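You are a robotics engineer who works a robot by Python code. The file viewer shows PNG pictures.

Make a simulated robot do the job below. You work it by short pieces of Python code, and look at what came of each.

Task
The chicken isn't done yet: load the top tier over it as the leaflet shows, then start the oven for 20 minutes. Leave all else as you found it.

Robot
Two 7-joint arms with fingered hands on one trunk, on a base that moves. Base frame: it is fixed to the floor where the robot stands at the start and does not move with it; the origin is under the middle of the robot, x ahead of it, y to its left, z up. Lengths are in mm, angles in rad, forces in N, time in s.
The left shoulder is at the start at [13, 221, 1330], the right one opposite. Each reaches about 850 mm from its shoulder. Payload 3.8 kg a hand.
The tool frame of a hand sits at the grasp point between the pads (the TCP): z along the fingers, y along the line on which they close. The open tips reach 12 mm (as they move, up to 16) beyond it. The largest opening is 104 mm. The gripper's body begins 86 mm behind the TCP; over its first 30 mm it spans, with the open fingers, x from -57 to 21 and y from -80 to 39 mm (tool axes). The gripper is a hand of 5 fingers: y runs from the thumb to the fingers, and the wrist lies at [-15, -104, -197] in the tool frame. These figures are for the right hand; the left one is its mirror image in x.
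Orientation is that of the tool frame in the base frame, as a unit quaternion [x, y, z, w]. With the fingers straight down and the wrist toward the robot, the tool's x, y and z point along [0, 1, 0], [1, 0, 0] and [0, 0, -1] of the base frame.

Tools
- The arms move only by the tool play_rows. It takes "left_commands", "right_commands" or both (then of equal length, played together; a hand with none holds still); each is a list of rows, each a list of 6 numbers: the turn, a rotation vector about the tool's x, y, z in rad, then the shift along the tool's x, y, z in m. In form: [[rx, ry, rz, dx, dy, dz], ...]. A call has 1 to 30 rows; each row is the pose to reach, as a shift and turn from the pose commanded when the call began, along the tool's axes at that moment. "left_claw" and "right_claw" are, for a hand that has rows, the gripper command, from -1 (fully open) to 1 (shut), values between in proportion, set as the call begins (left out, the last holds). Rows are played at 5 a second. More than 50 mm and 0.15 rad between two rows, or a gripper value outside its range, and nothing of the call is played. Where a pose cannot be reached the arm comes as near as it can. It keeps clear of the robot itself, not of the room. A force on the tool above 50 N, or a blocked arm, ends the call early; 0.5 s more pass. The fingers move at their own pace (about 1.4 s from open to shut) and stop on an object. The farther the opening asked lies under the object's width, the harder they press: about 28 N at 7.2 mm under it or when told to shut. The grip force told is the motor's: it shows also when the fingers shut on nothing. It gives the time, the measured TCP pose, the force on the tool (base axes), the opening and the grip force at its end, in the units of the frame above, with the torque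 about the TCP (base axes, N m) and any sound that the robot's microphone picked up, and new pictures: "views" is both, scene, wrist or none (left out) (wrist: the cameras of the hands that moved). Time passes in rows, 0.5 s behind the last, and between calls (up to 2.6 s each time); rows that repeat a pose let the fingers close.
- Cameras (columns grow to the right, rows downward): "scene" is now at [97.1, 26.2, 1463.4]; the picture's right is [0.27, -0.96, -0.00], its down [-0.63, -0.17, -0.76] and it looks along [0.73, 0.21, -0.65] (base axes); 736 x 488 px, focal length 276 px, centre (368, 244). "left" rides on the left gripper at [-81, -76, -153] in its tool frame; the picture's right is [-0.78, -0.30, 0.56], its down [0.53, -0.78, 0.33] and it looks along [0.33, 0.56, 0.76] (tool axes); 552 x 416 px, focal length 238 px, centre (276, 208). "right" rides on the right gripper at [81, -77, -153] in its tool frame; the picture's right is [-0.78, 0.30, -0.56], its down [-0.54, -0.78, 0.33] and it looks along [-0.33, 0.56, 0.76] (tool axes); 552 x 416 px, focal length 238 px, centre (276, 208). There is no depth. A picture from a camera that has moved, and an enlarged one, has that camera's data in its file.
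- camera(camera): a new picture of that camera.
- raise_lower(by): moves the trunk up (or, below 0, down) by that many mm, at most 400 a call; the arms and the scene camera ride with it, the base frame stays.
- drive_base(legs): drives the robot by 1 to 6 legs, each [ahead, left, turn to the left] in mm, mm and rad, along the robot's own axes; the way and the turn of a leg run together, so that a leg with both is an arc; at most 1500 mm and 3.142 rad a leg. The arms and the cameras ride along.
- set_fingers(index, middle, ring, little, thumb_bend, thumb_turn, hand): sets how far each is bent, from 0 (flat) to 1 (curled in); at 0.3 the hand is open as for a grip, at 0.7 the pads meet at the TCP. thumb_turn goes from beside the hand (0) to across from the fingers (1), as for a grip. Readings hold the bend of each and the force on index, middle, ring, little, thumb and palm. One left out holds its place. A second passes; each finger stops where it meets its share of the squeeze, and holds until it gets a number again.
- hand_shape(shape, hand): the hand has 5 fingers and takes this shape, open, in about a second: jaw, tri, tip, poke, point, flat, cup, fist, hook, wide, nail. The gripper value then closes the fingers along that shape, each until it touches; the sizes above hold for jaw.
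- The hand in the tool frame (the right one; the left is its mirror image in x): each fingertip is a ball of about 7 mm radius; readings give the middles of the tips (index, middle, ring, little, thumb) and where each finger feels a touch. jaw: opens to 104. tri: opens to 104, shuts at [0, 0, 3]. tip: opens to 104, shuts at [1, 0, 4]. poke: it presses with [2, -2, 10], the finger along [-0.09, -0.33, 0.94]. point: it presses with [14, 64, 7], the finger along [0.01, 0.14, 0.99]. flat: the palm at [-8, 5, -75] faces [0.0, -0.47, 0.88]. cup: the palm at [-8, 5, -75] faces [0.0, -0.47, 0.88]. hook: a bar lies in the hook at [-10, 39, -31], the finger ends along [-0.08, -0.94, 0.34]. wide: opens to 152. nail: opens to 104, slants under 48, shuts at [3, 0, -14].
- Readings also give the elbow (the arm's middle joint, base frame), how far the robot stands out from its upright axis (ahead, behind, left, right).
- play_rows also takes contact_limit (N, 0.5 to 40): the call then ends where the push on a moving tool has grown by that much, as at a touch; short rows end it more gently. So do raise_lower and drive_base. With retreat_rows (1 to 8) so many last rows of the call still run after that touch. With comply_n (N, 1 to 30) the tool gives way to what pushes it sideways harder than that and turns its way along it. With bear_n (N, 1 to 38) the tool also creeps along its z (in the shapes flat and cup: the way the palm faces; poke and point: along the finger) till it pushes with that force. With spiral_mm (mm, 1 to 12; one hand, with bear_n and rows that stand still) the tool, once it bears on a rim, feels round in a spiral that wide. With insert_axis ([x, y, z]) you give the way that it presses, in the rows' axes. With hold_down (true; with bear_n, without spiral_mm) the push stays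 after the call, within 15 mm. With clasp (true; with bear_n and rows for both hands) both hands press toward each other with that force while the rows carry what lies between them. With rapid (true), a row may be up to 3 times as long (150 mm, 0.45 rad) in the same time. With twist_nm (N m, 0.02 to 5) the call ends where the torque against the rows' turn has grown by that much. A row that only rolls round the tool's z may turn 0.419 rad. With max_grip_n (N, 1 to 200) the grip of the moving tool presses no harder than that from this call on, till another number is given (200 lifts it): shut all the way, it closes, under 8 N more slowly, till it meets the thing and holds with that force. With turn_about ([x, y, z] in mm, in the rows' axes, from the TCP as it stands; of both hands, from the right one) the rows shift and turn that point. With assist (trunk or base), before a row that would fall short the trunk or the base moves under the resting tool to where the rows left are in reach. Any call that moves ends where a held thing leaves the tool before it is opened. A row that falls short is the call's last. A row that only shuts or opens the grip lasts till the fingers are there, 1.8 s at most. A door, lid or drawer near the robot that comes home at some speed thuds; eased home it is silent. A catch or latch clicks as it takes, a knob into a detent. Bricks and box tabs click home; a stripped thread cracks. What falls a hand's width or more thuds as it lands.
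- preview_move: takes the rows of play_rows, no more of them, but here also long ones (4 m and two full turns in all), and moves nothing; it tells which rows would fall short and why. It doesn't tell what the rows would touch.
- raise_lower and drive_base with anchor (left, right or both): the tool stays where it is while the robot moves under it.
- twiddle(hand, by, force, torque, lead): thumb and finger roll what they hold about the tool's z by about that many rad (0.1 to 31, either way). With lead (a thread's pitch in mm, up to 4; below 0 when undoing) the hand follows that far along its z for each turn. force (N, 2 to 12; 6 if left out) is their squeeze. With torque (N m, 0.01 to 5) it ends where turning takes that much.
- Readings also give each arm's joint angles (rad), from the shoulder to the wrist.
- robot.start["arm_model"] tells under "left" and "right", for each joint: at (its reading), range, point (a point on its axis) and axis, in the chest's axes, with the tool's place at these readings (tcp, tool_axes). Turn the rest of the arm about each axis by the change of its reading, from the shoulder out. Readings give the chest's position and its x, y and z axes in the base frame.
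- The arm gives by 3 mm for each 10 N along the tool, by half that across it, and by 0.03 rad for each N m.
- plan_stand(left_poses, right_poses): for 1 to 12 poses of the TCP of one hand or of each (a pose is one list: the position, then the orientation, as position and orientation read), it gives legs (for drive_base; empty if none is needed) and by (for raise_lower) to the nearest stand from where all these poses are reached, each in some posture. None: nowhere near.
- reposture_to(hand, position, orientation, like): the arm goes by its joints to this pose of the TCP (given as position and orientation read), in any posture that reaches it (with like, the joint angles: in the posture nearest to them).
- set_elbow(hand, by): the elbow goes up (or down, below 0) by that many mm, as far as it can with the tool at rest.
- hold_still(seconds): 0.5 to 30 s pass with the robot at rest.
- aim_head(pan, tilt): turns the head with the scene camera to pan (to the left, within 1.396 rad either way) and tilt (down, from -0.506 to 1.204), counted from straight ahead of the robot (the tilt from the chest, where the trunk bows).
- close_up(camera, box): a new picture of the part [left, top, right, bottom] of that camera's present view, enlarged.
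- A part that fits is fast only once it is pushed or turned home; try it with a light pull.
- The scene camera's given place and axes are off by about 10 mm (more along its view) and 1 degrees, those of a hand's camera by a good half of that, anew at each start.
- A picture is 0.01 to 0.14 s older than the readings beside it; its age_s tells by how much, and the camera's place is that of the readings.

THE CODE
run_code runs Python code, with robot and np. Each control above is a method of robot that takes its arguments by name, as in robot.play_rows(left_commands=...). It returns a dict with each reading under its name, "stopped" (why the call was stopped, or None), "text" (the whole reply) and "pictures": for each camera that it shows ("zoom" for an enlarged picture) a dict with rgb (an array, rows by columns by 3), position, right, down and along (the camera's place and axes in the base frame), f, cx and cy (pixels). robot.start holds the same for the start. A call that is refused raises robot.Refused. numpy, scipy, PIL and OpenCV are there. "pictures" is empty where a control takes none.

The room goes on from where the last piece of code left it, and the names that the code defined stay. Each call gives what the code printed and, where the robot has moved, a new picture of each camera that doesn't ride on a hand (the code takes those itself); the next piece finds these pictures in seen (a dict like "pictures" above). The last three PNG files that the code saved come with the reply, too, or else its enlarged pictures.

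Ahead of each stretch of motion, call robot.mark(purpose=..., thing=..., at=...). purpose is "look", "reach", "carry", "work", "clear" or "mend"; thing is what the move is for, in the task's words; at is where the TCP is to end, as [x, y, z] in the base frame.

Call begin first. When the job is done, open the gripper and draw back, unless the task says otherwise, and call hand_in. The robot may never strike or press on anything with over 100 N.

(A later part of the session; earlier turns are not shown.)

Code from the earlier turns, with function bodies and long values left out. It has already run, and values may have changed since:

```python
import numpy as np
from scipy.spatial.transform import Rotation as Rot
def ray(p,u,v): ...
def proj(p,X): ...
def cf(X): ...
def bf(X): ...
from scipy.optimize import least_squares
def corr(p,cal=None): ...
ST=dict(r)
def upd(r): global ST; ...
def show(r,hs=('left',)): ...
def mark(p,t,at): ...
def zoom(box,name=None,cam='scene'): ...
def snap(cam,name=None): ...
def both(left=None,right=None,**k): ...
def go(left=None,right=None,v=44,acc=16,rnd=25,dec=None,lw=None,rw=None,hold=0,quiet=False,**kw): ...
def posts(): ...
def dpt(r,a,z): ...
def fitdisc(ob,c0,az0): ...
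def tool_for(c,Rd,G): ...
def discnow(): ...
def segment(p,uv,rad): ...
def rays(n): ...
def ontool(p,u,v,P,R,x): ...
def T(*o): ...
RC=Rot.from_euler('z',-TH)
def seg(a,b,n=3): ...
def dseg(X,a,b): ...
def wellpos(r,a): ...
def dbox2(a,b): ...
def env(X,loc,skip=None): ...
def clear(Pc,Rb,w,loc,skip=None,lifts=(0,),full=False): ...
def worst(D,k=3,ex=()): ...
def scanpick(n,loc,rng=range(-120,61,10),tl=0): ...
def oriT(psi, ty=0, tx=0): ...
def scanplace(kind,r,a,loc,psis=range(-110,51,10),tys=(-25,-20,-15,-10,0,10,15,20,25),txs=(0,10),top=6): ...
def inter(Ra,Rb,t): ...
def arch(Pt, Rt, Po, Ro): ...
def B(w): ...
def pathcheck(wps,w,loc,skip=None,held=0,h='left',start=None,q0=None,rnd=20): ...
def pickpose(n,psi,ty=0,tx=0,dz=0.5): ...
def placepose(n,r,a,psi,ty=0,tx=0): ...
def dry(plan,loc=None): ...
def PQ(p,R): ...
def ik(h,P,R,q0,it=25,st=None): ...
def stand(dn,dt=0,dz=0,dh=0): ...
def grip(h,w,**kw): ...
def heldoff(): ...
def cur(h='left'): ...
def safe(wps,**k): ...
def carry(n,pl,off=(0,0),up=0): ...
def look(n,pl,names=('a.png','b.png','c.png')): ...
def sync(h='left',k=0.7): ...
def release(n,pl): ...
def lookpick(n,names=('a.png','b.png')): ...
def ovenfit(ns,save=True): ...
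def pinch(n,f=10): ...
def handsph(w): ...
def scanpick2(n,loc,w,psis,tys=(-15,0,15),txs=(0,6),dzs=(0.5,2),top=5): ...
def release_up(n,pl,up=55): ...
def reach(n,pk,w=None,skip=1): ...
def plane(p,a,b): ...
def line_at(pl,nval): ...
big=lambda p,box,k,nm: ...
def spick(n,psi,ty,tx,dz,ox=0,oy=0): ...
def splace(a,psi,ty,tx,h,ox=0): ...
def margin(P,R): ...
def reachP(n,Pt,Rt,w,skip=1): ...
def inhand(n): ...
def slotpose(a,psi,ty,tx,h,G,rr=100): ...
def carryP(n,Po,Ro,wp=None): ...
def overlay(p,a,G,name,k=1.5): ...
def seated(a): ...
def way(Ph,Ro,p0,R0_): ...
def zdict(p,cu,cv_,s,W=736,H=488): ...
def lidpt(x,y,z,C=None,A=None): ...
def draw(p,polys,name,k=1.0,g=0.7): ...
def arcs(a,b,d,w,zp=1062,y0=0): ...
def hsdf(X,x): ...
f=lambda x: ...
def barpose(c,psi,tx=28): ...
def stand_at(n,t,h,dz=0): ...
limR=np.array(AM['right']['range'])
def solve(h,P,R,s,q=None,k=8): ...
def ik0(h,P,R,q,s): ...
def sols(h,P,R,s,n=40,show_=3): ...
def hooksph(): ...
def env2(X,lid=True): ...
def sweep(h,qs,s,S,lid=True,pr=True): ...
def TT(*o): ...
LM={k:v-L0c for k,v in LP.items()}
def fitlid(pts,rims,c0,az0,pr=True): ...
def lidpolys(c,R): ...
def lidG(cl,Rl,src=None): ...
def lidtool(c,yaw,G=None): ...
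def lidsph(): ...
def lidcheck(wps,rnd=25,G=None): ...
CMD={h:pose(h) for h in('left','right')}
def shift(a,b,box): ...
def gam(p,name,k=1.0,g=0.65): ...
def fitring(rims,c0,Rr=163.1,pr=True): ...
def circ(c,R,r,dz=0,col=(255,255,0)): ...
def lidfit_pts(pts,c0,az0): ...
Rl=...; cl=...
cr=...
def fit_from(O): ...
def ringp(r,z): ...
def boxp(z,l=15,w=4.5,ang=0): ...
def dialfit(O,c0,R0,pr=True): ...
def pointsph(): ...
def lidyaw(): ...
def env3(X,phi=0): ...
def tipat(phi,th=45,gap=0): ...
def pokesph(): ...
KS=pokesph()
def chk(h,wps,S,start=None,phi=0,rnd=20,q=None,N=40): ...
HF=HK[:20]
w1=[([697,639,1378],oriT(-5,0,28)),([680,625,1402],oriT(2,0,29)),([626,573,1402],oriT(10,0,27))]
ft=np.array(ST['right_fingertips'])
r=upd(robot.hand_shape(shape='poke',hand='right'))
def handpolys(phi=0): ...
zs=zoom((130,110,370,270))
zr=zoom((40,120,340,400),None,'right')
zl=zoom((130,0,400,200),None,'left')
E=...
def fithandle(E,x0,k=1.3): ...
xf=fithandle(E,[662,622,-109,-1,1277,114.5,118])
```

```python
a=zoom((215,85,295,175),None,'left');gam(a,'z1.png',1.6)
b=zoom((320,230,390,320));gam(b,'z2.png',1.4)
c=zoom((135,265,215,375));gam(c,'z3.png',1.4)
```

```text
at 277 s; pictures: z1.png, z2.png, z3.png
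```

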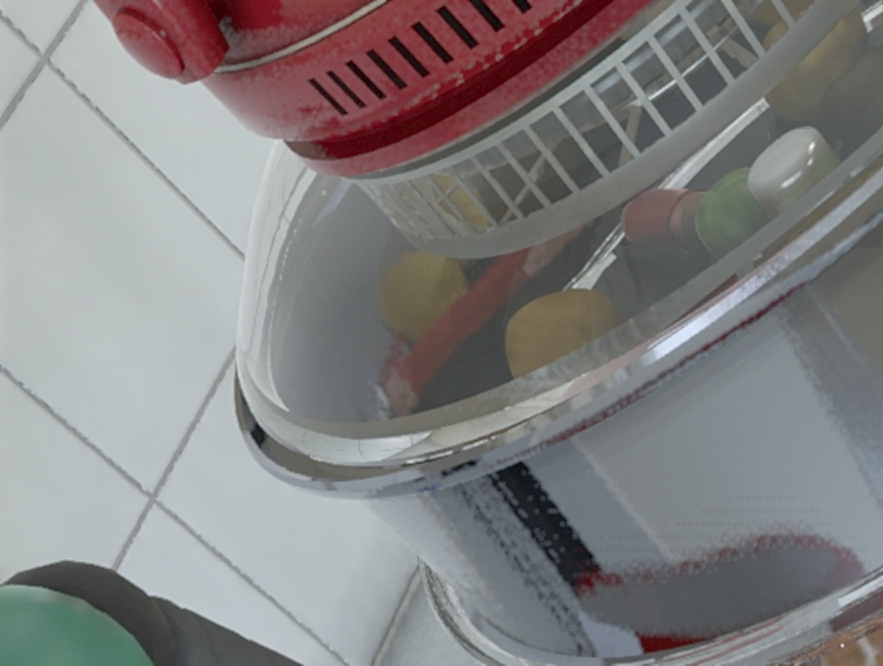

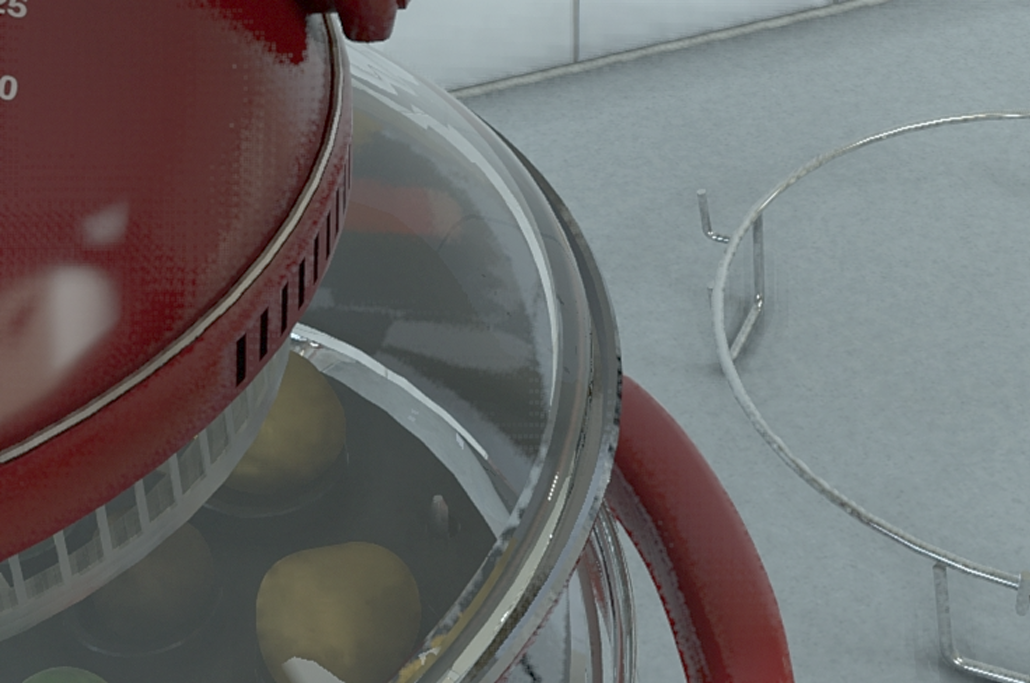

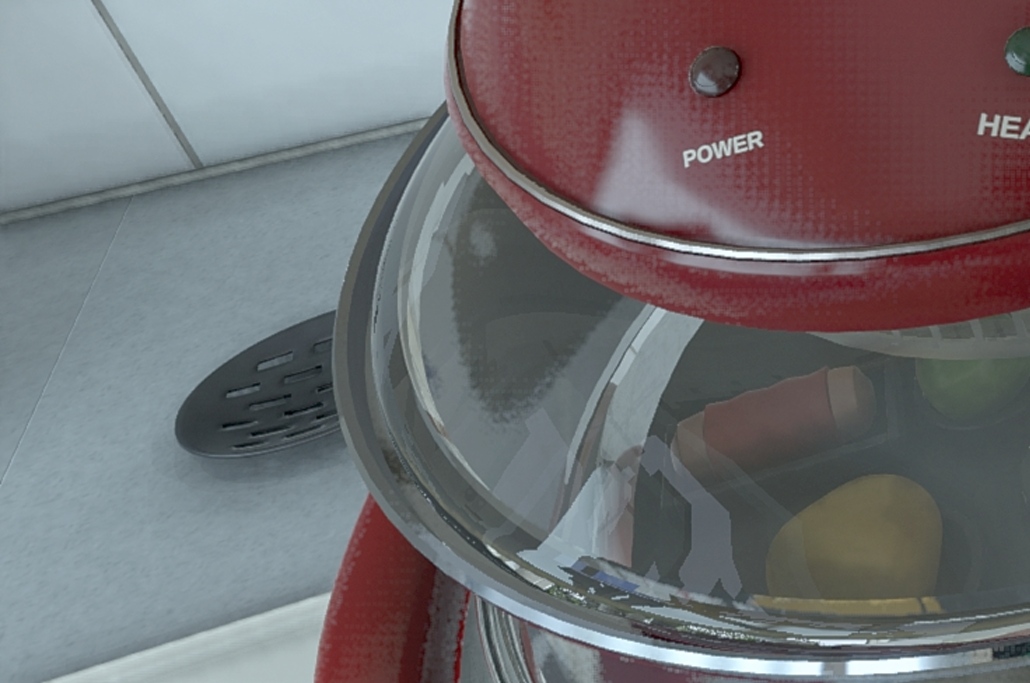

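```python
d=zoom((320,5,400,85),None,'left');gam(d,'z1.png',1.6)
e=zoom((0,290,260,416),None,'right');gam(e,'z2.png',1.6)
g=zoom((190,330,340,425));gam(g,'z3.png',1.4)
```

```text
at 277 s; pictures: z1.png, z2.png, z3.png
```

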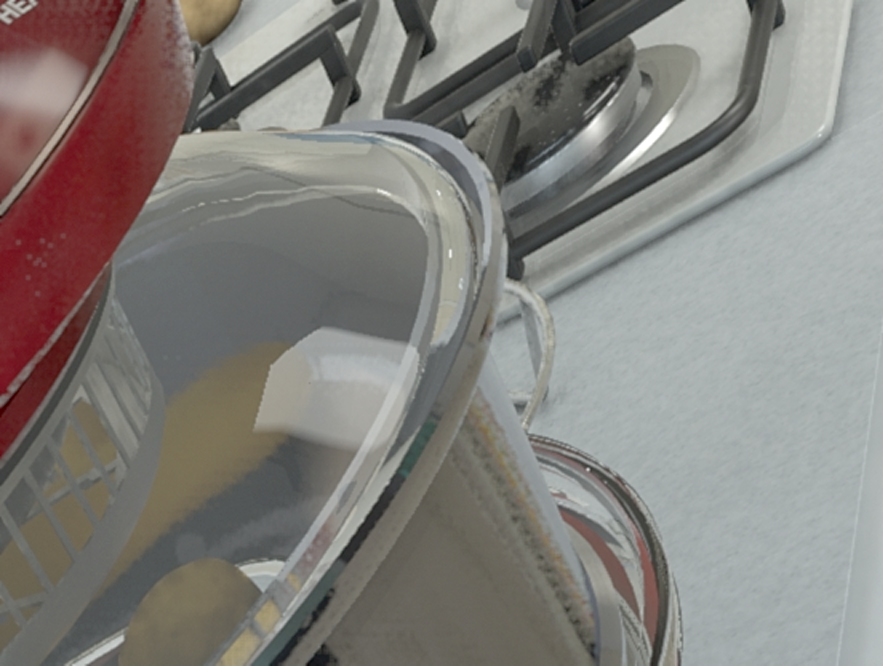

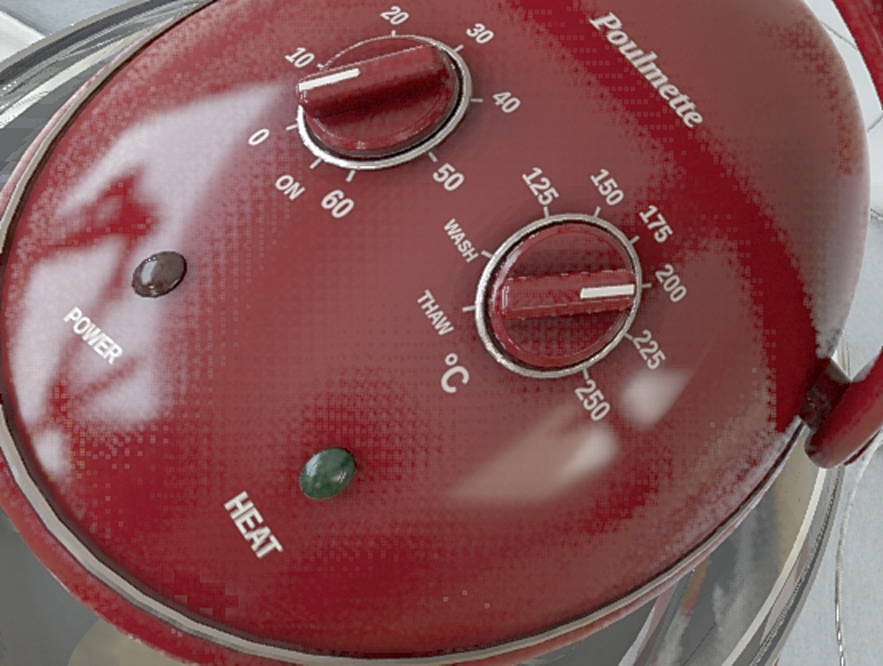

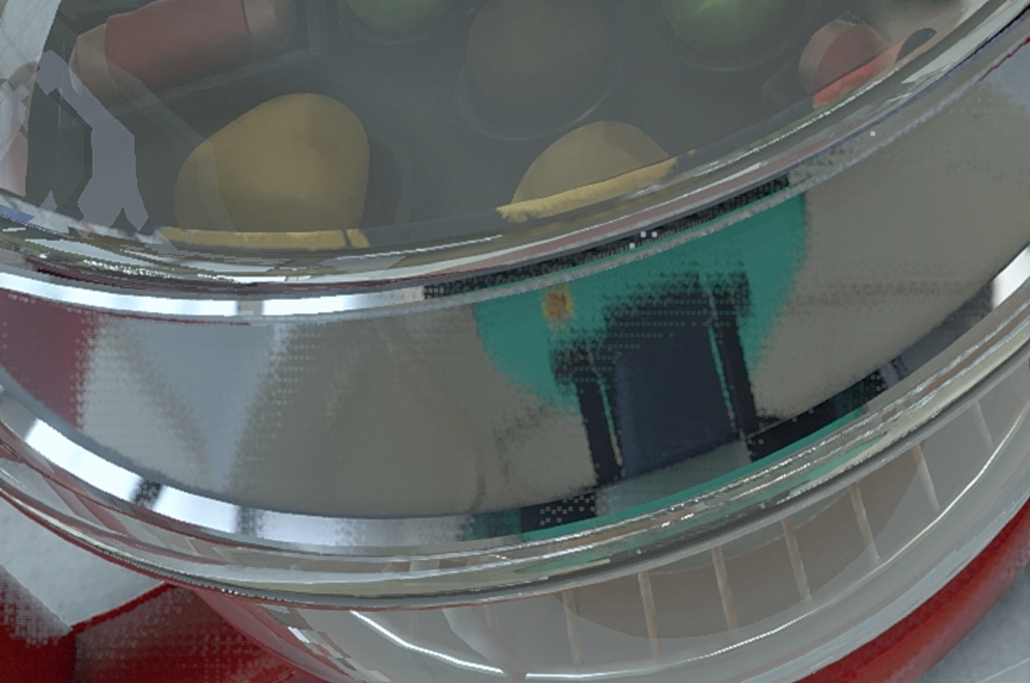

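```python
np.set_printoptions(precision=2,suppress=True)
GLs=[(a,1.6,[(278,143),(262,190),(245,260),(237,330),(240,375),(250,410),(290,445),(350,463)]),(d,1.6,[(185,135),(250,130),(300,131),(370,135),(420,155),(455,190),(470,240),(462,300)]),
(b,1.4,[(360,45),(410,68),(460,103),(500,140),(545,205),(580,280),(592,360),(585,440)]),(c,1.4,[(445,122),(410,180),(380,260),(371,330),(380,400),(420,480),(480,545)])]
RGs=[(a,1.6,[(234,375),(236,410),(255,455),(300,485),(360,498)]),(d,1.6,[(330,125),(400,119),(450,135),(490,180),(505,240),(497,320)]),
(b,1.4,[(480,117),(540,178),(590,255),(617,330),(622,400),(610,480)]),(c,1.4,[(443,103),(400,165),(360,240),(336,320),(332,390),(350,460),(390,530),(470,590)]),(g,1.4,[(100,315),(250,325),(430,310),(600,272),(800,190)])]
def fittorus(Es,c0,Rout,r,free=True):
    rs=[]
    for p,k,l in Es:
        for u,v in l:
            A,D=ray(corr(p),u/k,v/k);A=RC.apply(A);D=RC.apply(D);rs.append((A,D/np.linalg.norm(D)))
    th=np.linspace(0,2*np.pi,3000)
    def F(x):
        R=Rot.from_rotvec([-x[4],x[3],0],degrees=True);C=x[:3]+R.apply(np.c_[np.cos(th),np.sin(th),0*th]*(x[5]-r));nz=R.apply([0,0,1]);o=[]
        for A,D in rs:
            X=A+D*((x[:3]-A)@nz)/(D@nz);sg=np.sign(np.linalg.norm(X-x[:3])-(x[5]-r))
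            o.append(sg*np.linalg.norm(np.cross(C-A,D),axis=1).min()-r)
        return np.r_[o,(0.05 if free else 10)*(x[5]-Rout)]
    s=least_squares(F,[*c0,0,0,Rout],loss='soft_l1',f_scale=0.7,diff_step=None);print('c',s.x[:3],'normal',s.x[3:5],'R',s.x[5],'rms',np.sqrt((s.fun**2).mean()));return s.x
for fr in(True,False):
    xg=fittorus(GLs,cl,157,3,fr);xr=fittorus(RGs,cr-[0,0,3],163,2.5,fr)
```

```text
c [ 669.09  618.59 1186.13] normal [-2.88  1.93] R 155.2654290579603 rms 1.6276425876124037
c [ 670.31  618.1  1179.98] normal [-0.57  0.43] R 163.34752776614 rms 0.547391519081723
c [ 670.75  617.27 1184.54] normal [-2.12  1.23] R 156.89680352787116 rms 2.1133766116251276
c [ 670.02  618.32 1180.33] normal [-0.69  0.54] R 163.0134337291903 rms 0.5637001512826915
at 277 s; pictures: none, as the robot has not moved
```

```python
np.set_printoptions(precision=1,suppress=True)
cl0=cl.copy()
def env3(X,phi=0):
    E_=env(X,{});D={'cup':E_['cup'],'ck':E_['ck']}
    L=Rl.inv().apply(X-cl)
    D['handle']=hsdf(X,[xf[0],xf[1],xf[2],114.5,118,26.4,11.3,phi+xf[3],xf[4]])
    ry=np.where(L[:,1]>0,110,140);D['dome']=(np.sqrt((L[:,0]/110)**2+(L[:,1]/ry)**2+((L[:,2]-77)/70)**2)-1)*80
    D['glass']=dbox2(np.hypot(L[:,0],L[:,1])-166,L[:,2]-20)
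    D['cap']=np.hypot(np.hypot(L[:,1]+5,L[:,2]-93),np.maximum(np.abs(np.abs(L[:,0])-110)-4,0))-15
    D['knob']=np.linalg.norm(np.c_[np.abs(L[:,0]),L[:,1:]]-[34,-64,124],axis=1)-17
    return D
wl=[([618,560,1410],oriT(12,0,28)),([632,470,1385],oriT(22,0,30)),([705,385,1250],oriT(35,0,35))]
chk('right',wl,KS,start=CMD['right'])
Rw=RC*wl[-1][1];cam=np.array(wl[-1][0])+Rw.apply([81,-77,-153]);print('cam',cam)
for az in(-60,-30,-10,10):
    X=np.array([670+160*np.cos(np.radians(az)),618+160*np.sin(np.radians(az)),1183]);D=Rw.inv().apply(X-cam);z=D@[-.33,.56,.76]
    print(az,276+238*(D@[-.78,.3,-.56])/z,208+238*(D@[-.54,-.78,.33])/z)
print(robot.preview_move(**both(right=B(wl)))['text'][:200])
```

```text
(h, P, R)
handle -3.8 dome 63.4 ck 63.6 glass 74.0 cup 75.6 mg 0.27 e 0.5 [0.85, 1.44, -0.74, 1.91, 1.91, -0.48, -0.4]
cam [ 535.   364.8 1331.2]
-60 197.994811653564 219.85828256949114
-30 201.49721737742067 186.26781464278517
-10 189.3516514660643 163.7553437469073
10 168.8295178883049 141.11468799167915
every row is in reach
right fingertips at the last pose, as now bent (base frame): [[572.0, 579.0, 1249.0], [556.0, 543.0, 1281.0], [563.0, 526.0, 1288.0], [572.0, 514.0, 1291.0], [544.0, 560.0, 1281.
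at 277 s; pictures: scene
```

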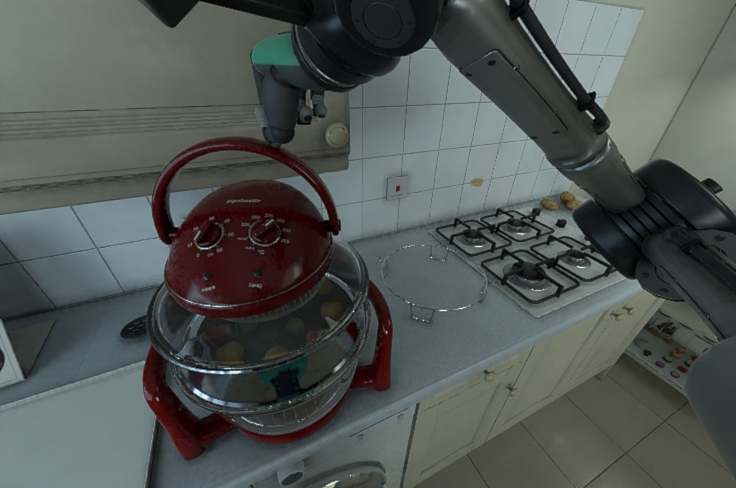

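```python
wl=[([624,566,1412],oriT(11,0,28)),([632,470,1390],oriT(22,0,30)),([705,385,1250],oriT(35,0,35))]
mark('look','oven lid and its cord',bf(wl[-1][0]))
r=go(right=B(wl),v=40,acc=12,rnd=14)
print(r['right_fingertips'])
pr=snap('right','r.png');a2=zoom((140,110,280,260),None,'right');gam(a2,'z1.png',1.7)
```

```text
right err [-0.7  0.4 -2.3] ang 0.006
t 279.8 stopped: None
right cf [ 704.3  385.4 1247.7] psi 34.7 tilt 35.2 F [0.4, -0.1, 0.1] T [0.01, 0.04, 0.01] w 0.0 ff [0.0, 0.0, 0.0, 0.0, 0.0, 0.1] elb [ 241.1  150.5 1315.1] q [0.784, 1.436, -0.693, 1.911, 1.908, -0.461, -0.415]
[[1.5, 0.8, 3.5], [-8.4, -4.5, -47.1], [-25.3, -7.8, -54.1], [-36.4, -9.3, -62.6], [6.2, -2.3, -41.3]]
at 280 s; pictures: scene, r.png, z1.png
```

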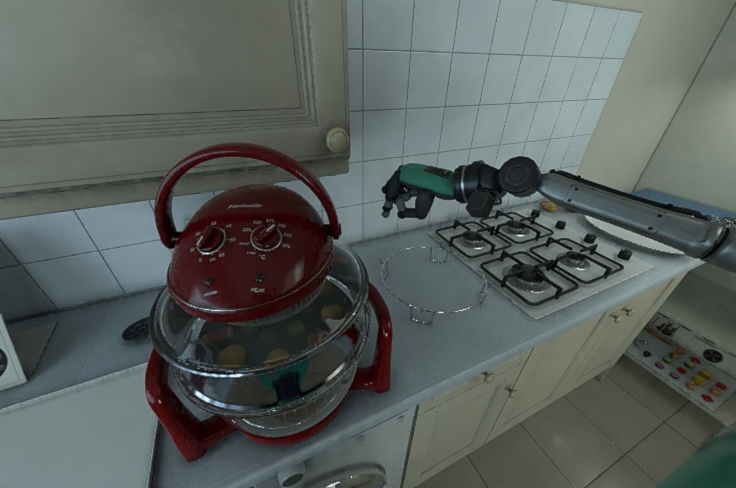

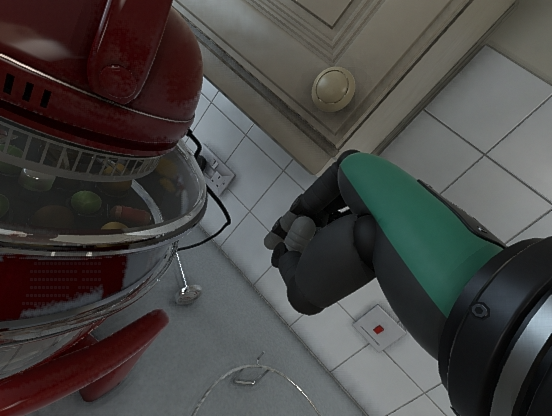

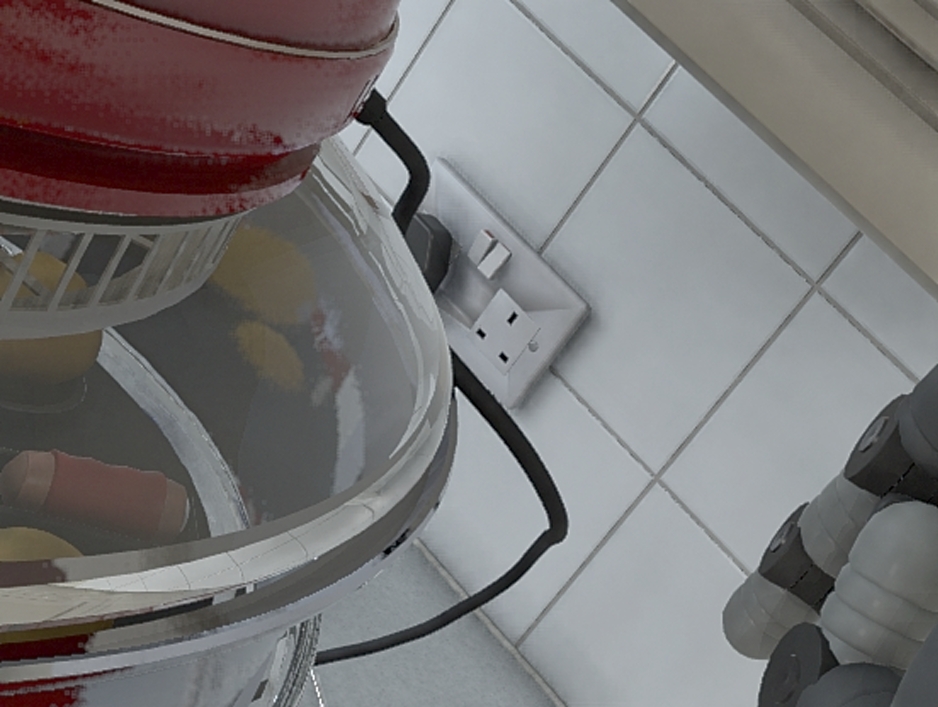

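```python
a3=zoom((165,120,255,230),None,'right');gam(a3,'z1.png',2.0,0.55)
a4=zoom((0,190,215,290),None,'right');gam(a4,'z2.png',2.0,0.6)
ps=snap('scene');a5=zoom((130,130,420,470));gam(a5,'z3.png',1.6,0.7)
q=corr(a2)
for nm,(u,v) in dict(exit=(375,105),bend=(420,175),into=(402,222),out=(457,360),knee=(560,530)).items():
    A,D=ray(q,u/1.7,v/1.7);A=RC.apply(A);D=RC.apply(D)
    o=[]
    for z in(1240,1215,1195,1185,1175,1150):
        X=A+D*(z-A[2])/D[2];o.append('z%d r%.0f az%.0f'%(z,np.hypot(X[0]-670,X[1]-618),np.degrees(np.arctan2(X[1]-618,X[0]-670))))
    print(nm,o)
```

```text
exit ['z1240 r106 az-38', 'z1215 r154 az-2', 'z1195 r213 az11', 'z1185 r246 az15', 'z1175 r279 az18', 'z1150 r366 az24']
bend ['z1240 r120 az-53', 'z1215 r146 az-19', 'z1195 r192 az-2', 'z1185 r218 az3', 'z1175 r247 az8', 'z1150 r321 az15']
into ['z1240 r127 az-69', 'z1215 r129 az-36', 'z1195 r156 az-15', 'z1185 r175 az-8', 'z1175 r197 az-2', 'z1150 r257 az8']
out ['z1240 r162 az-82', 'z1215 r150 az-61', 'z1195 r156 az-44', 'z1185 r164 az-36', 'z1175 r175 az-29', 'z1150 r211 az-15']
knee ['z1240 r201 az-88', 'z1215 r191 az-74', 'z1195 r193 az-62', 'z1185 r196 az-56', 'z1175 r202 az-51', 'z1150 r223 az-39']
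at 280 s; pictures: z1.png, z2.png, z3.png
```

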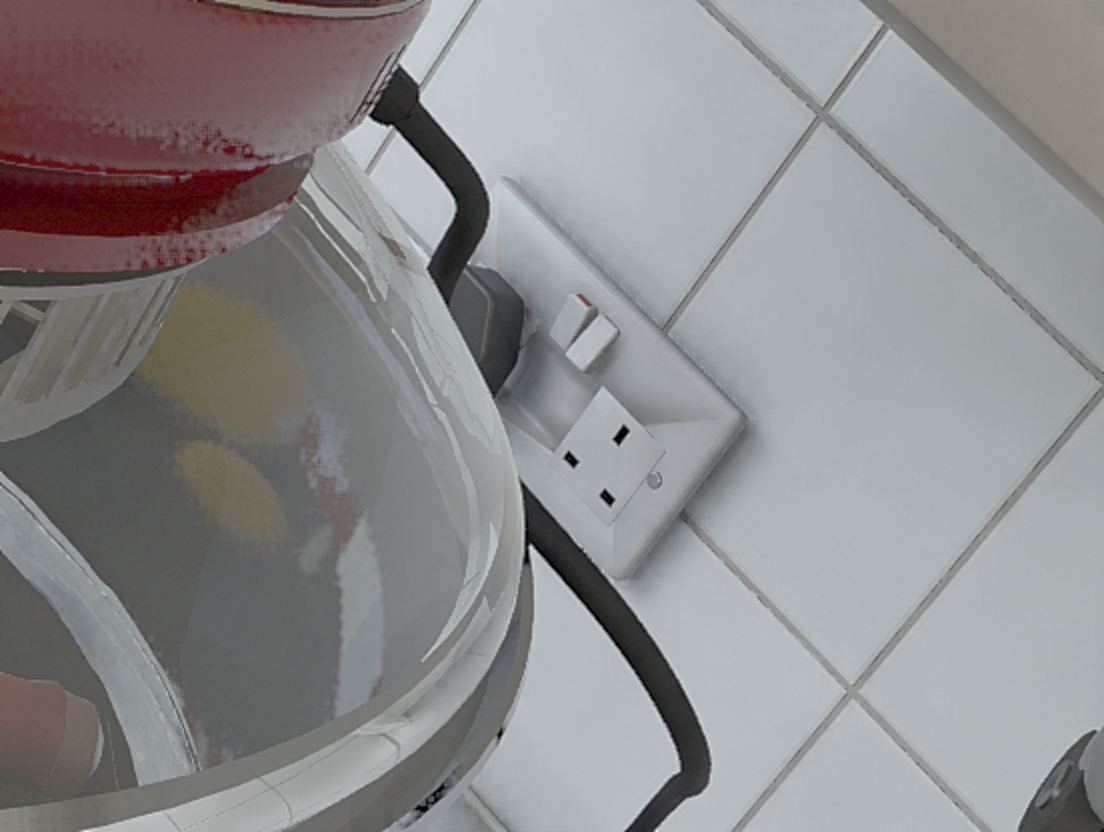

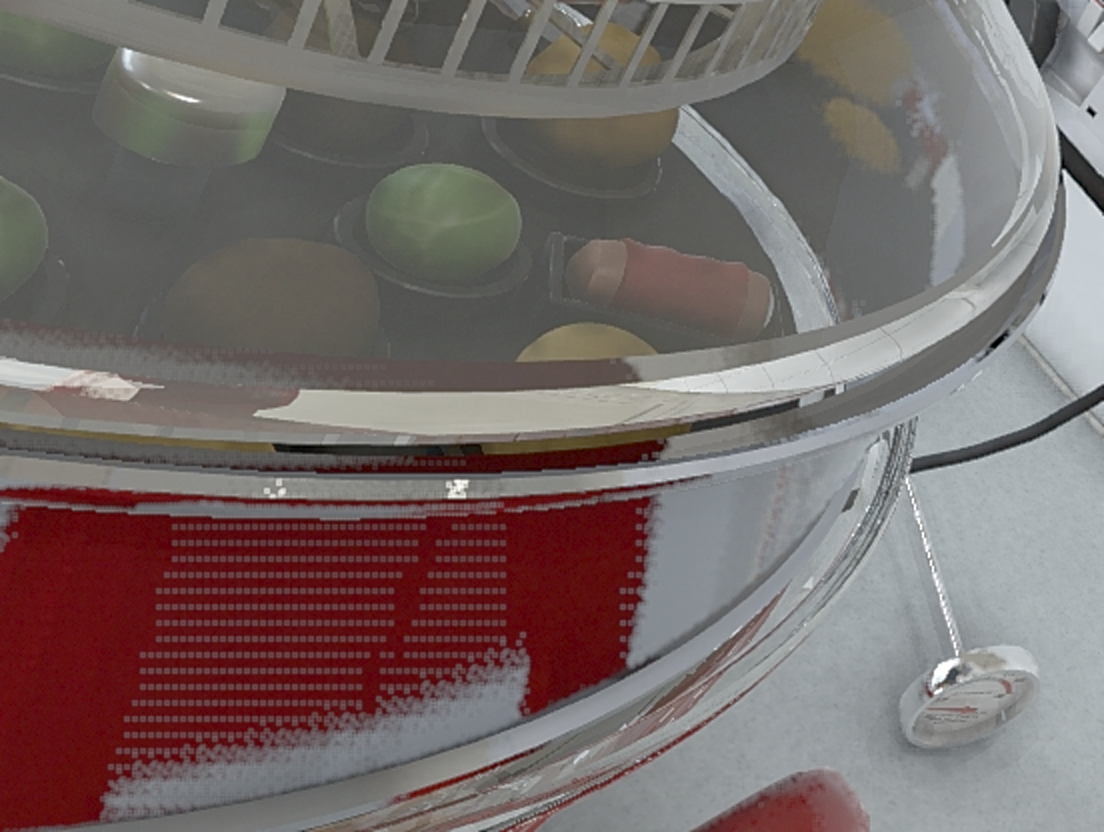

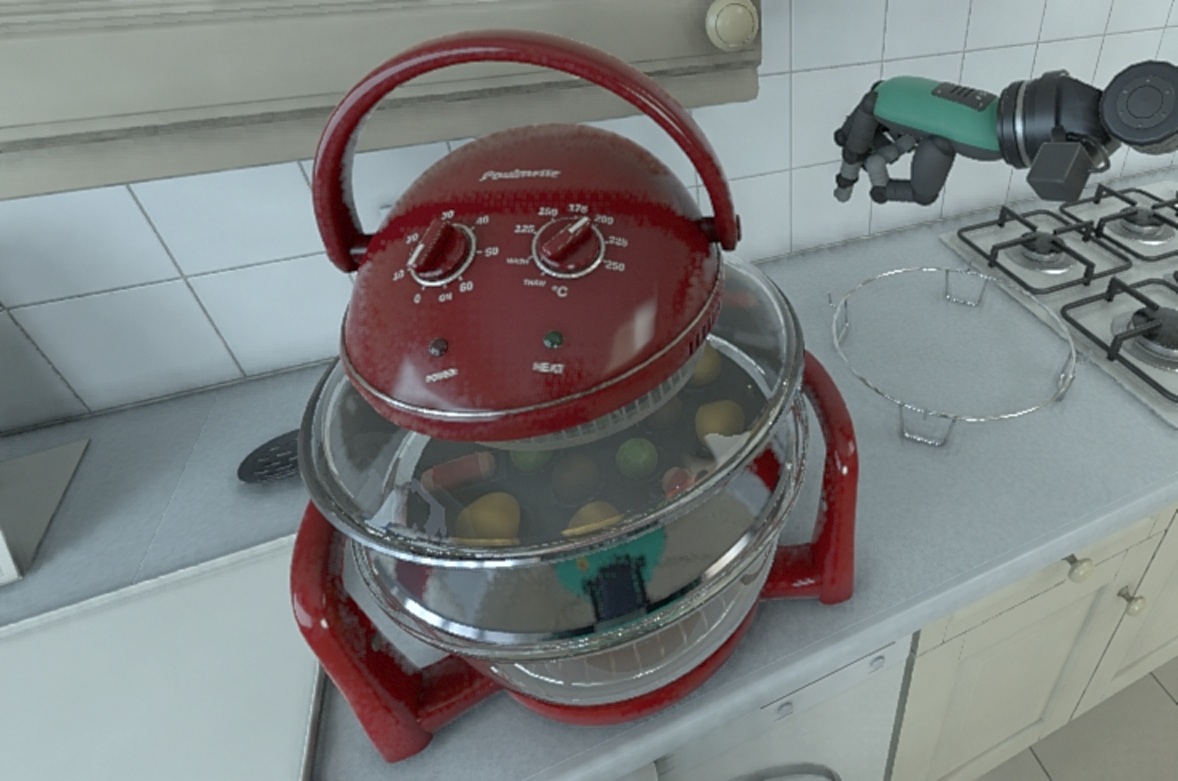

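```python
def rtri(w):
    S=np.array(handsph(w),float).copy();S[:,0]*=-1;return S
def chkpose(P,R,S,q,h='right'):
    Rc=RC*R;X=np.array(P)+Rc.apply(S[:,:3]);D=env3(X);D['ring']=dbox2(np.hypot(X[:,0]-670,X[:,1]-618)-166,X[:,2]-1184)
    D['rh']=dbox2(np.hypot(X[:,0]-670,X[:,1]-618)-225,X[:,2]-1097)
    D={k:float((v-S[:,3]).min()) for k,v in D.items()};q,e=ik0(h,bf(P),R,q,ST)
    return worst(D,5)+' mg %.2f e %.0f '%(np.minimum(q-limR[:,0],limR[:,1]-q).min(),e)+str(q.round(2).tolist())
q0=np.array(ST['right_joint angles'])
for psi in(35,45,55):
    for tl in(35,45,55):
        for P in([805,490,1178],[845,480,1175]): print(psi,tl,P,chkpose(P,oriT(psi,0,tl),rtri(36),q0))
```

```text
35 35 [805, 490, 1178] cap -1.7 dome 1.7 handle 4.3 glass 4.8 ring 6.2 mg 0.92 e 0 [0.94, 0.9, -0.87, 1.6, 1.35, -0.49, -0.17]
35 35 [845, 480, 1175] dome 4.5 handle 16.9 cap 21.7 cup 21.9 glass 26.7 mg 1.14 e 0 [0.98, 0.77, -0.84, 1.38, 1.49, -0.54, -0.4]
35 45 [805, 490, 1178] glass 2.7 ring 6.2 dome 11.8 handle 13.8 cap 18.4 mg 0.90 e 0 [0.84, 0.92, -0.85, 1.62, 1.54, -0.26, -0.38]
35 45 [845, 480, 1175] glass -1.8 dome 14.1 ring 15.6 handle 19.8 cup 28.6 mg 1.11 e 0 [0.86, 0.78, -0.77, 1.4, 1.73, -0.36, -0.69]
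35 55 [805, 490, 1178] glass -23.6 ring -11.3 handle 27.0 dome 27.7 cup 40.3 mg 0.91 e 0 [0.55, 0.75, -0.5, 1.6, 1.85, -0.28, -0.94]
35 55 [845, 480, 1175] glass -24.6 ring -14.2 dome 30.1 handle 31.1 cup 37.7 mg 0.84 e 0 [0.67, 0.66, -0.52, 1.38, 2.02, -0.35, -1.16]
45 35 [805, 490, 1178] glass 6.1 ring 7.5 cup 18.9 dome 22.5 cap 29.1 mg 1.06 e 0 [0.91, 0.82, -0.75, 1.45, 1.73, -0.65, -0.66]
45 35 [845, 480, 1175] cup 21.5 dome 27.1 glass 32.0 ring 45.1 handle 47.9 mg 1.08 e 0 [0.99, 0.68, -0.74, 1.2, 1.78, -0.73, -0.82]
45 45 [805, 490, 1178] glass 5.6 ring 9.2 cup 25.8 dome 32.7 handle 43.5 mg 0.89 e 0 [0.78, 0.81, -0.66, 1.46, 1.97, -0.53, -0.94]
45 45 [845, 480, 1175] glass 13.8 ring 26.1 cup 28.6 dome 36.9 rh 48.3 mg 0.86 e 0 [0.87, 0.68, -0.64, 1.22, 2.0, -0.64, -1.07]
45 55 [805, 490, 1178] glass 4.9 ring 8.5 cup 36.2 dome 42.2 rh 49.3 mg 0.76 e 0 [0.6, 0.68, -0.43, 1.44, 2.11, -0.56, -1.24]
45 55 [845, 480, 1175] glass 8.2 ring 10.2 cup 37.7 rh 46.3 dome 51.6 mg 0.68 e 0 [0.75, 0.6, -0.48, 1.19, 2.18, -0.65, -1.36]
55 35 [805, 490, 1178] glass 2.2 ring 3.9 cup 18.9 dome 41.0 rh 54.1 mg 0.94 e 0 [0.96, 0.73, -0.71, 1.27, 1.93, -0.87, -0.95]
55 35 [845, 480, 1175] cup 20.6 glass 40.6 ring 40.9 dome 48.9 rh 51.1 mg 0.93 e 0 [1.07, 0.59, -0.7, 0.97, 1.94, -0.96, -1.1]
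55 45 [805, 490, 1178] glass 2.7 ring 6.5 cup 25.6 dome 44.7 rh 51.3 mg 0.72 e 0 [0.85, 0.73, -0.64, 1.26, 2.14, -0.79, -1.18]
55 45 [845, 480, 1175] cup 28.6 glass 39.8 ring 41.2 rh 48.3 dome 59.0 mg 0.74 e 0 [0.98, 0.59, -0.63, 0.97, 2.13, -0.91, -1.29]
55 55 [805, 490, 1178] glass 3.1 ring 9.2 cup 34.7 dome 47.6 rh 49.3 mg 0.53 e 0 [0.75, 0.68, -0.54, 1.23, 2.34, -0.79, -1.42]
55 55 [845, 480, 1175] cup 37.7 glass 39.4 ring 39.9 rh 46.3 dome 71.9 mg 0.56 e 0 [0.9, 0.55, -0.54, 0.92, 2.3, -0.93, -1.5]
at 280 s; pictures: none, as the robot has not moved
```

```python
CMD['right']=(bf([705,385,1250]),oriT(35,0,35))
W=[([785,440,1200],oriT(47,0,42))]
mark('mend','oven cord caught under the lid',bf(W[-1][0]))
r=upd(robot.hand_shape(shape='tri',hand='right'))
r=go(right=B(W),v=24,acc=10,rw=36,hold=1,max_grip_n=25)
print(r['right_fingertips'])
pr2=snap('right','r.png');b2=zoom((130,90,310,290),None,'right');gam(b2,'z1.png',2.0,0.55)
```

```text
right err [-0.1 -1.2  0.1] ang 0.006
t 282.9 stopped: None
right cf [ 784.9  438.8 1200.1] psi 46.7 tilt 42.3 F [0.0, 0.3, 0.5] T [0.0, 0.01, -0.02] w 35.7 ff [0.1, 0.1, 0.0, 0.0, 0.1, 0.1] elb [ 333.7  208.3 1227.4] q [0.815, 0.955, -0.663, 1.478, 2.103, -0.646, -0.97]
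[[8.9, 24.9, 4.3], [-7.9, 25.3, 3.6], [-24.2, -6.7, -55.5], [-37.0, -7.4, -62.1], [-0.5, -25.4, 3.6]]
at 283 s; pictures: scene, r.png, z1.png
```

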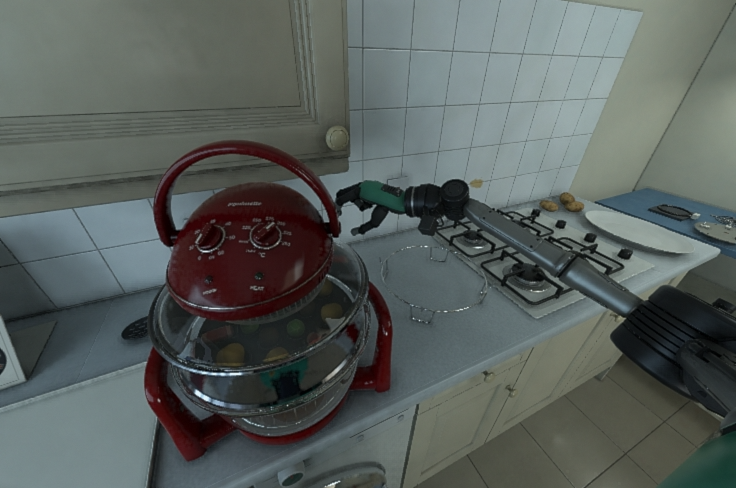

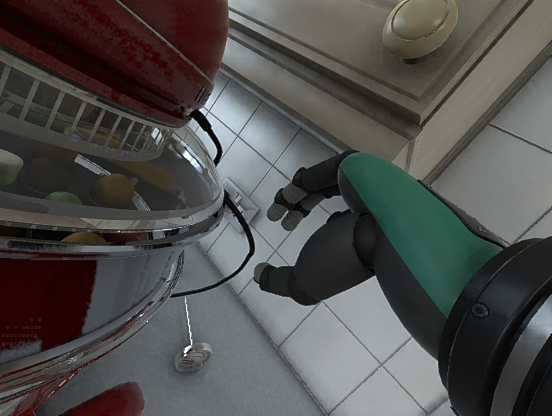

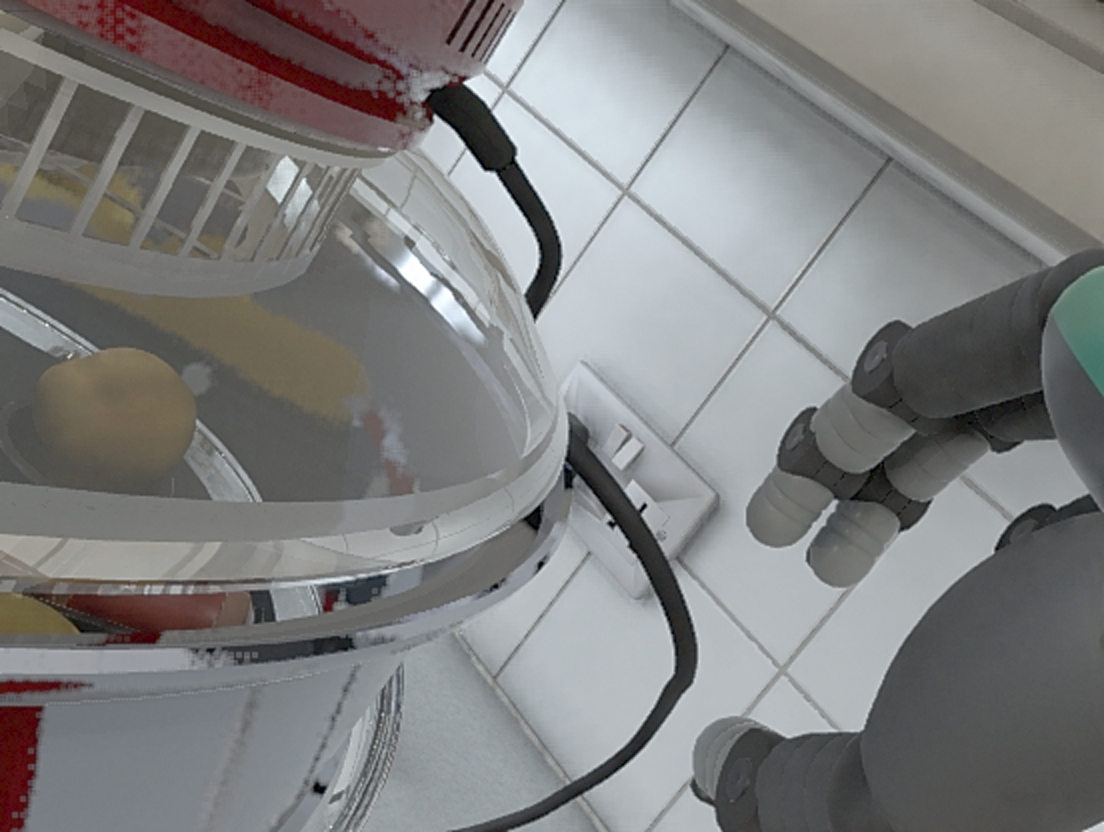

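```python
def polyr(p,k,l,n=300):
    l=np.array(l,float)/k;s=np.r_[0,np.cumsum(np.linalg.norm(np.diff(l,axis=0),axis=1))];ss=np.linspace(0,s[-1],n)
    return np.c_[np.interp(ss,s,l[:,0]),np.interp(ss,s,l[:,1])]
C1=polyr(a2,1.7,[(440,345),(457,366),(490,406),(520,446),(545,486),(559,520),(556,538),(520,570),(480,598),(430,627),(380,646),(320,658)])
C2=[(575,455),(600,483),(630,520),(655,560),(675,605),(687,650),(682,685),(650,730),(600,775),(540,810)]
for u,v in C2:
    best=min(((T((b2,u/2,v/2),(a2,*c)),c) for c in C1),key=lambda x:x[0][1][0] if x[0][1][0]>0.05 else 0.0)
    X=best[0][0];print((u,v),X,best[0][1],'r %.0f az %.0f'%(np.hypot(X[0]-670,X[1]-618),np.degrees(np.arctan2(X[1]-618,X[0]-670))),best[1]*1.7)
print('knee',T((b2,685/2,680/2),(a2,560/1.7,531/1.7)))
print('grommet end',T((b2,503/2,160/2),(a2,380/1.7,112/1.7)),'bend',T((b2,551/2,250/2),(a2,421/1.7,178/1.7)))
print(cf(a2['position']),cf(b2['position']))
```

```text
(575, 455) [ 827.3  538.3 1171.5] [0.0, 0.0] r 176 az -27 [450.5 358. ]
(600, 483) [ 671.1  417.5 1228.3] [0.0, 0.0] r 201 az -90 [495.  587.5]
(630, 520) [ 820.9  507.2 1172.6] [0.0, 0.0] r 187 az -36 [501.9 421.9]
(655, 560) [ 704.3  428.3 1214.7] [0.0, 0.0] r 193 az -80 [524.8 565.8]
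(675, 605) [ 739.3  440.5 1198.8] [0.0, 0.0] r 191 az -69 [539.8 552.4]
(687, 650) [ 801.4  462.5 1168.9] [0.0, 0.0] r 204 az -50 [553.5 540.2]
(682, 685) [ 986.2  538.  1077.3] [0.0, 0.0] r 326 az -14 [555.7 512.1]
(650, 730) [ 920.2  508.3 1086.6] [0.1, 0.1] r 273 az -24 [527.3 563.5]
(600, 775) [ 365.4  267.  1401.8] [0.0, 0.0] r 465 az -131 [449.5 356.7]
(540, 810) [ 945.9  535.2 1011.5] [0.1, 0.1] r 288 az -17 [430.7 626.6]
knee (array([ 885.7,  494.2, 1126.1]), [0.7, 0.7])
grommet end (array([ 788.9,  580.5, 1226. ]), [1.2, 1.2]) bend (array([ 813.3,  574.7, 1212.3]), [0.5, 0.5])
[ 534.1  365.4 1329.8] [ 615.7  378.9 1259.9]
at 283 s; pictures: none, as the robot has not moved
```

```python
from scipy.ndimage import map_coordinates, gaussian_filter
def trace(p,l,k,n=14,half=16):
    g=gaussian_filter(p['rgb'].astype(float).mean(2),0.7);C=polyr(p,k,l,n*10);out=[]
    for i in range(5,len(C)-4,10):
        t=C[i+4]-C[i-4];t/=np.linalg.norm(t);nr=np.array([-t[1],t[0]]);s=np.linspace(-half,half,161)
        pr_=np.mean([map_coordinates(g,[(C[i]+j*t)[1]+s*nr[1],(C[i]+j*t)[0]+s*nr[0]],order=1) for j in(-1.5,0,1.5)],0)
        m=np.argmin(pr_[50:111])+50;lo=pr_[m];e=[]
        for sd in(-1,1):
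            bg=np.median(pr_[:25] if sd<0 else pr_[-25:]);th=(bg+np.median(pr_[m-8:m+9]))/2;j=m
            while 0<j<160 and pr_[j]<th: j+=sd
            e.append(s[j])
        out.append([*(C[i]+nr*(e[0]+e[1])/2),e[1]-e[0]])
    return np.array(out)
b3=zoom((205,175,285,275),None,'right');gam(b3,'z1.png',1.6,0.6)
def conv(pa,k,l,pb): return [tuple(proj(pb,sum(np.array(ray(pa,u/k,v/k))*[[1],[300]]))) for u,v in l]
tb=trace(b3,conv(b2,2,[(600,483),(630,520),(655,560),(675,605),(687,650),(682,685),(650,730),(600,775)],b3),1,16,24)
ta=trace(a3,[(535,520),(590,580),(640,640),(680,700),(698,750),(690,785),(650,820)],2,12,18)
print(b3['f'],a3['f'])
def wd(p,t): 
    o=[]
    for u,v,w in t:
        rr=np.hypot(u-p['cx'],v-p['cy'])/p['f'];o.append(6.4*p['f']/w*(1+rr*rr)**0.75)
    return np.array(o)
for p,t in((b3,tb),(a3,ta)):
    for (u,v,w),dd in zip(t,wd(p,t)):
        A,D=ray(corr(p),u,v);print(round(u),round(v),round(w,1),round(dd),cf(A+D/np.linalg.norm(D)*dd))
    print()
tt=trace(b2,[(515,180),(540,220),(551,255),(540,300)],2,4,12);print(tt[:,2],tt[:,2]/b2['f']*np.linalg.norm(np.array([813,575,1212])-cf(b2['position'])))
```

```text
989.1 899.2
227 138 26.4 246 [ 805.4  507.6 1179.2]
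241 155 26.4 245 [ 807.2  502.7 1178. ]
253 173 26.4 244 [ 809.   497.9 1176.5]
264 192 27.0 239 [ 806.4  490.6 1176.3]
275 211 25.2 255 [ 822.2  494.  1169. ]
285 230 25.8 250 [ 819.1  486.7 1168.6]
293 250 24.9 259 [ 828.5  486.  1162.9]
300 271 24.3 266 [ 835.7  484.2 1157.6]
305 292 24.3 267 [ 837.3  480.  1153.9]
305 314 22.5 290 [ 856.7  484.8 1141.2]
296 333 21.0 313 [ 874.4  491.  1127. ]
285 351 18.3 362 [ 913.1  507.  1101. ]
272 369 17.1 390 [ 934.1  515.3 1081.9]
259 387 16.2 415 [ 951.7  522.6 1063.5]
242 400 9.9 686 [1166.3  618.8  929.9]
227 416 16.8 408 [ 937.5  519.3 1052.4]

272 266 17.3 353 [ 809.9  520.2 1178.7]
282 278 17.8 342 [ 803.3  510.3 1181.7]
293 290 17.8 340 [ 803.9  504.4 1181.3]
303 302 17.1 352 [ 815.4  504.  1175. ]
312 315 17.3 346 [ 812.3  496.3 1176. ]
321 327 17.1 350 [ 816.6  492.3 1173. ]
330 340 16.6 358 [ 824.9  489.8 1167.5]
337 354 16.4 362 [ 829.5  485.9 1163.6]
343 368 15.7 377 [ 842.9  485.3 1154.5]
347 382 16.4 361 [ 830.1  475.5 1158.2]
339 393 14.0 427 [ 882.5  494.3 1122.9]
326 402 5.4 1109 [1439.5  707.4  791.3]

[12.  11.7 11.4 11.8] [6.8 6.7 6.5 6.8]
at 283 s; pictures: z1.png
```

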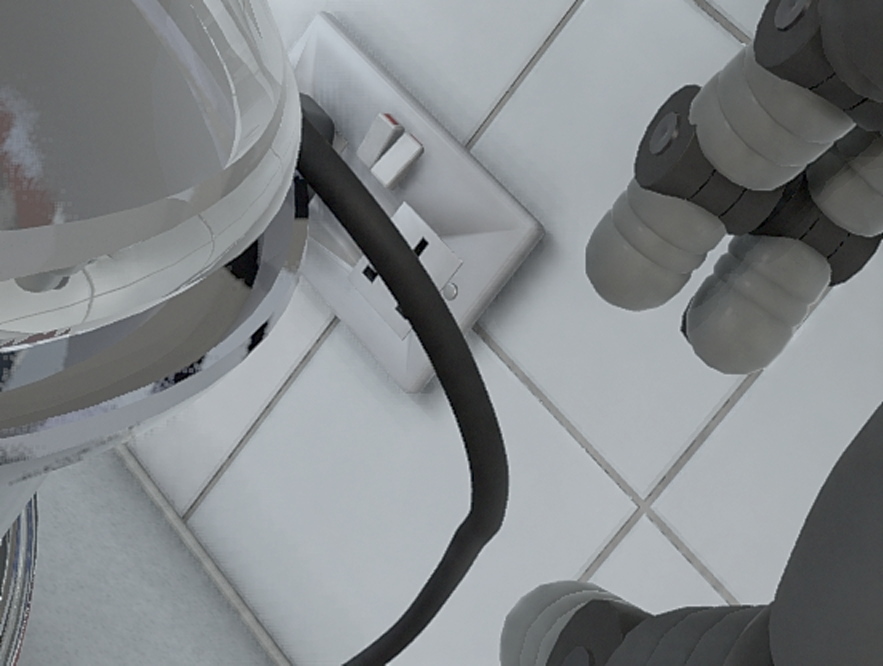

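```python
Rg=oriT(47,0,42);Gc=np.array([818,495,1172.]);zt=(RC*Rg).apply([0,0,1])
print(chkpose(Gc,Rg,rtri(36),np.array(ST['right_joint angles'])))
mark('mend','oven cord caught under the lid',bf(Gc))
r=go(right=B([(Gc-25*zt,Rg),(Gc,Rg)]),v=14,acc=6,rnd=8,hold=1)
print(r['right_fingertips'])
pr3=snap('right','r.png');c3=zoom((190,130,350,310),None,'right');gam(c3,'z1.png',2.0,0.55)
```

```text
glass 12.1 ring 13.2 dome 29.1 cup 29.4 handle 40.1 mg 0.86 e 0 [0.89, 0.78, -0.76, 1.36, 2.0, -0.58, -0.96]
right err [-0.6  1.7 -0.9] ang 0.004
t 284.8 stopped: None
right cf [ 817.4  496.7 1171.1] psi 46.8 tilt 42.2 F [0.2, 0.0, 0.0] T [-0.01, 0.0, 0.04] w 35.7 ff [0.1, 0.0, 0.0, 0.0, 0.1, 0.0] elb [ 370.7  245.8 1212.2] q [0.897, 0.789, -0.777, 1.367, 2.012, -0.572, -0.962]
[[8.9, 24.9, 4.3], [-7.9, 25.3, 3.6], [-24.2, -6.7, -55.5], [-37.0, -7.4, -62.1], [0.1, -25.7, 3.2]]
at 285 s; pictures: scene, r.png, z1.png
```

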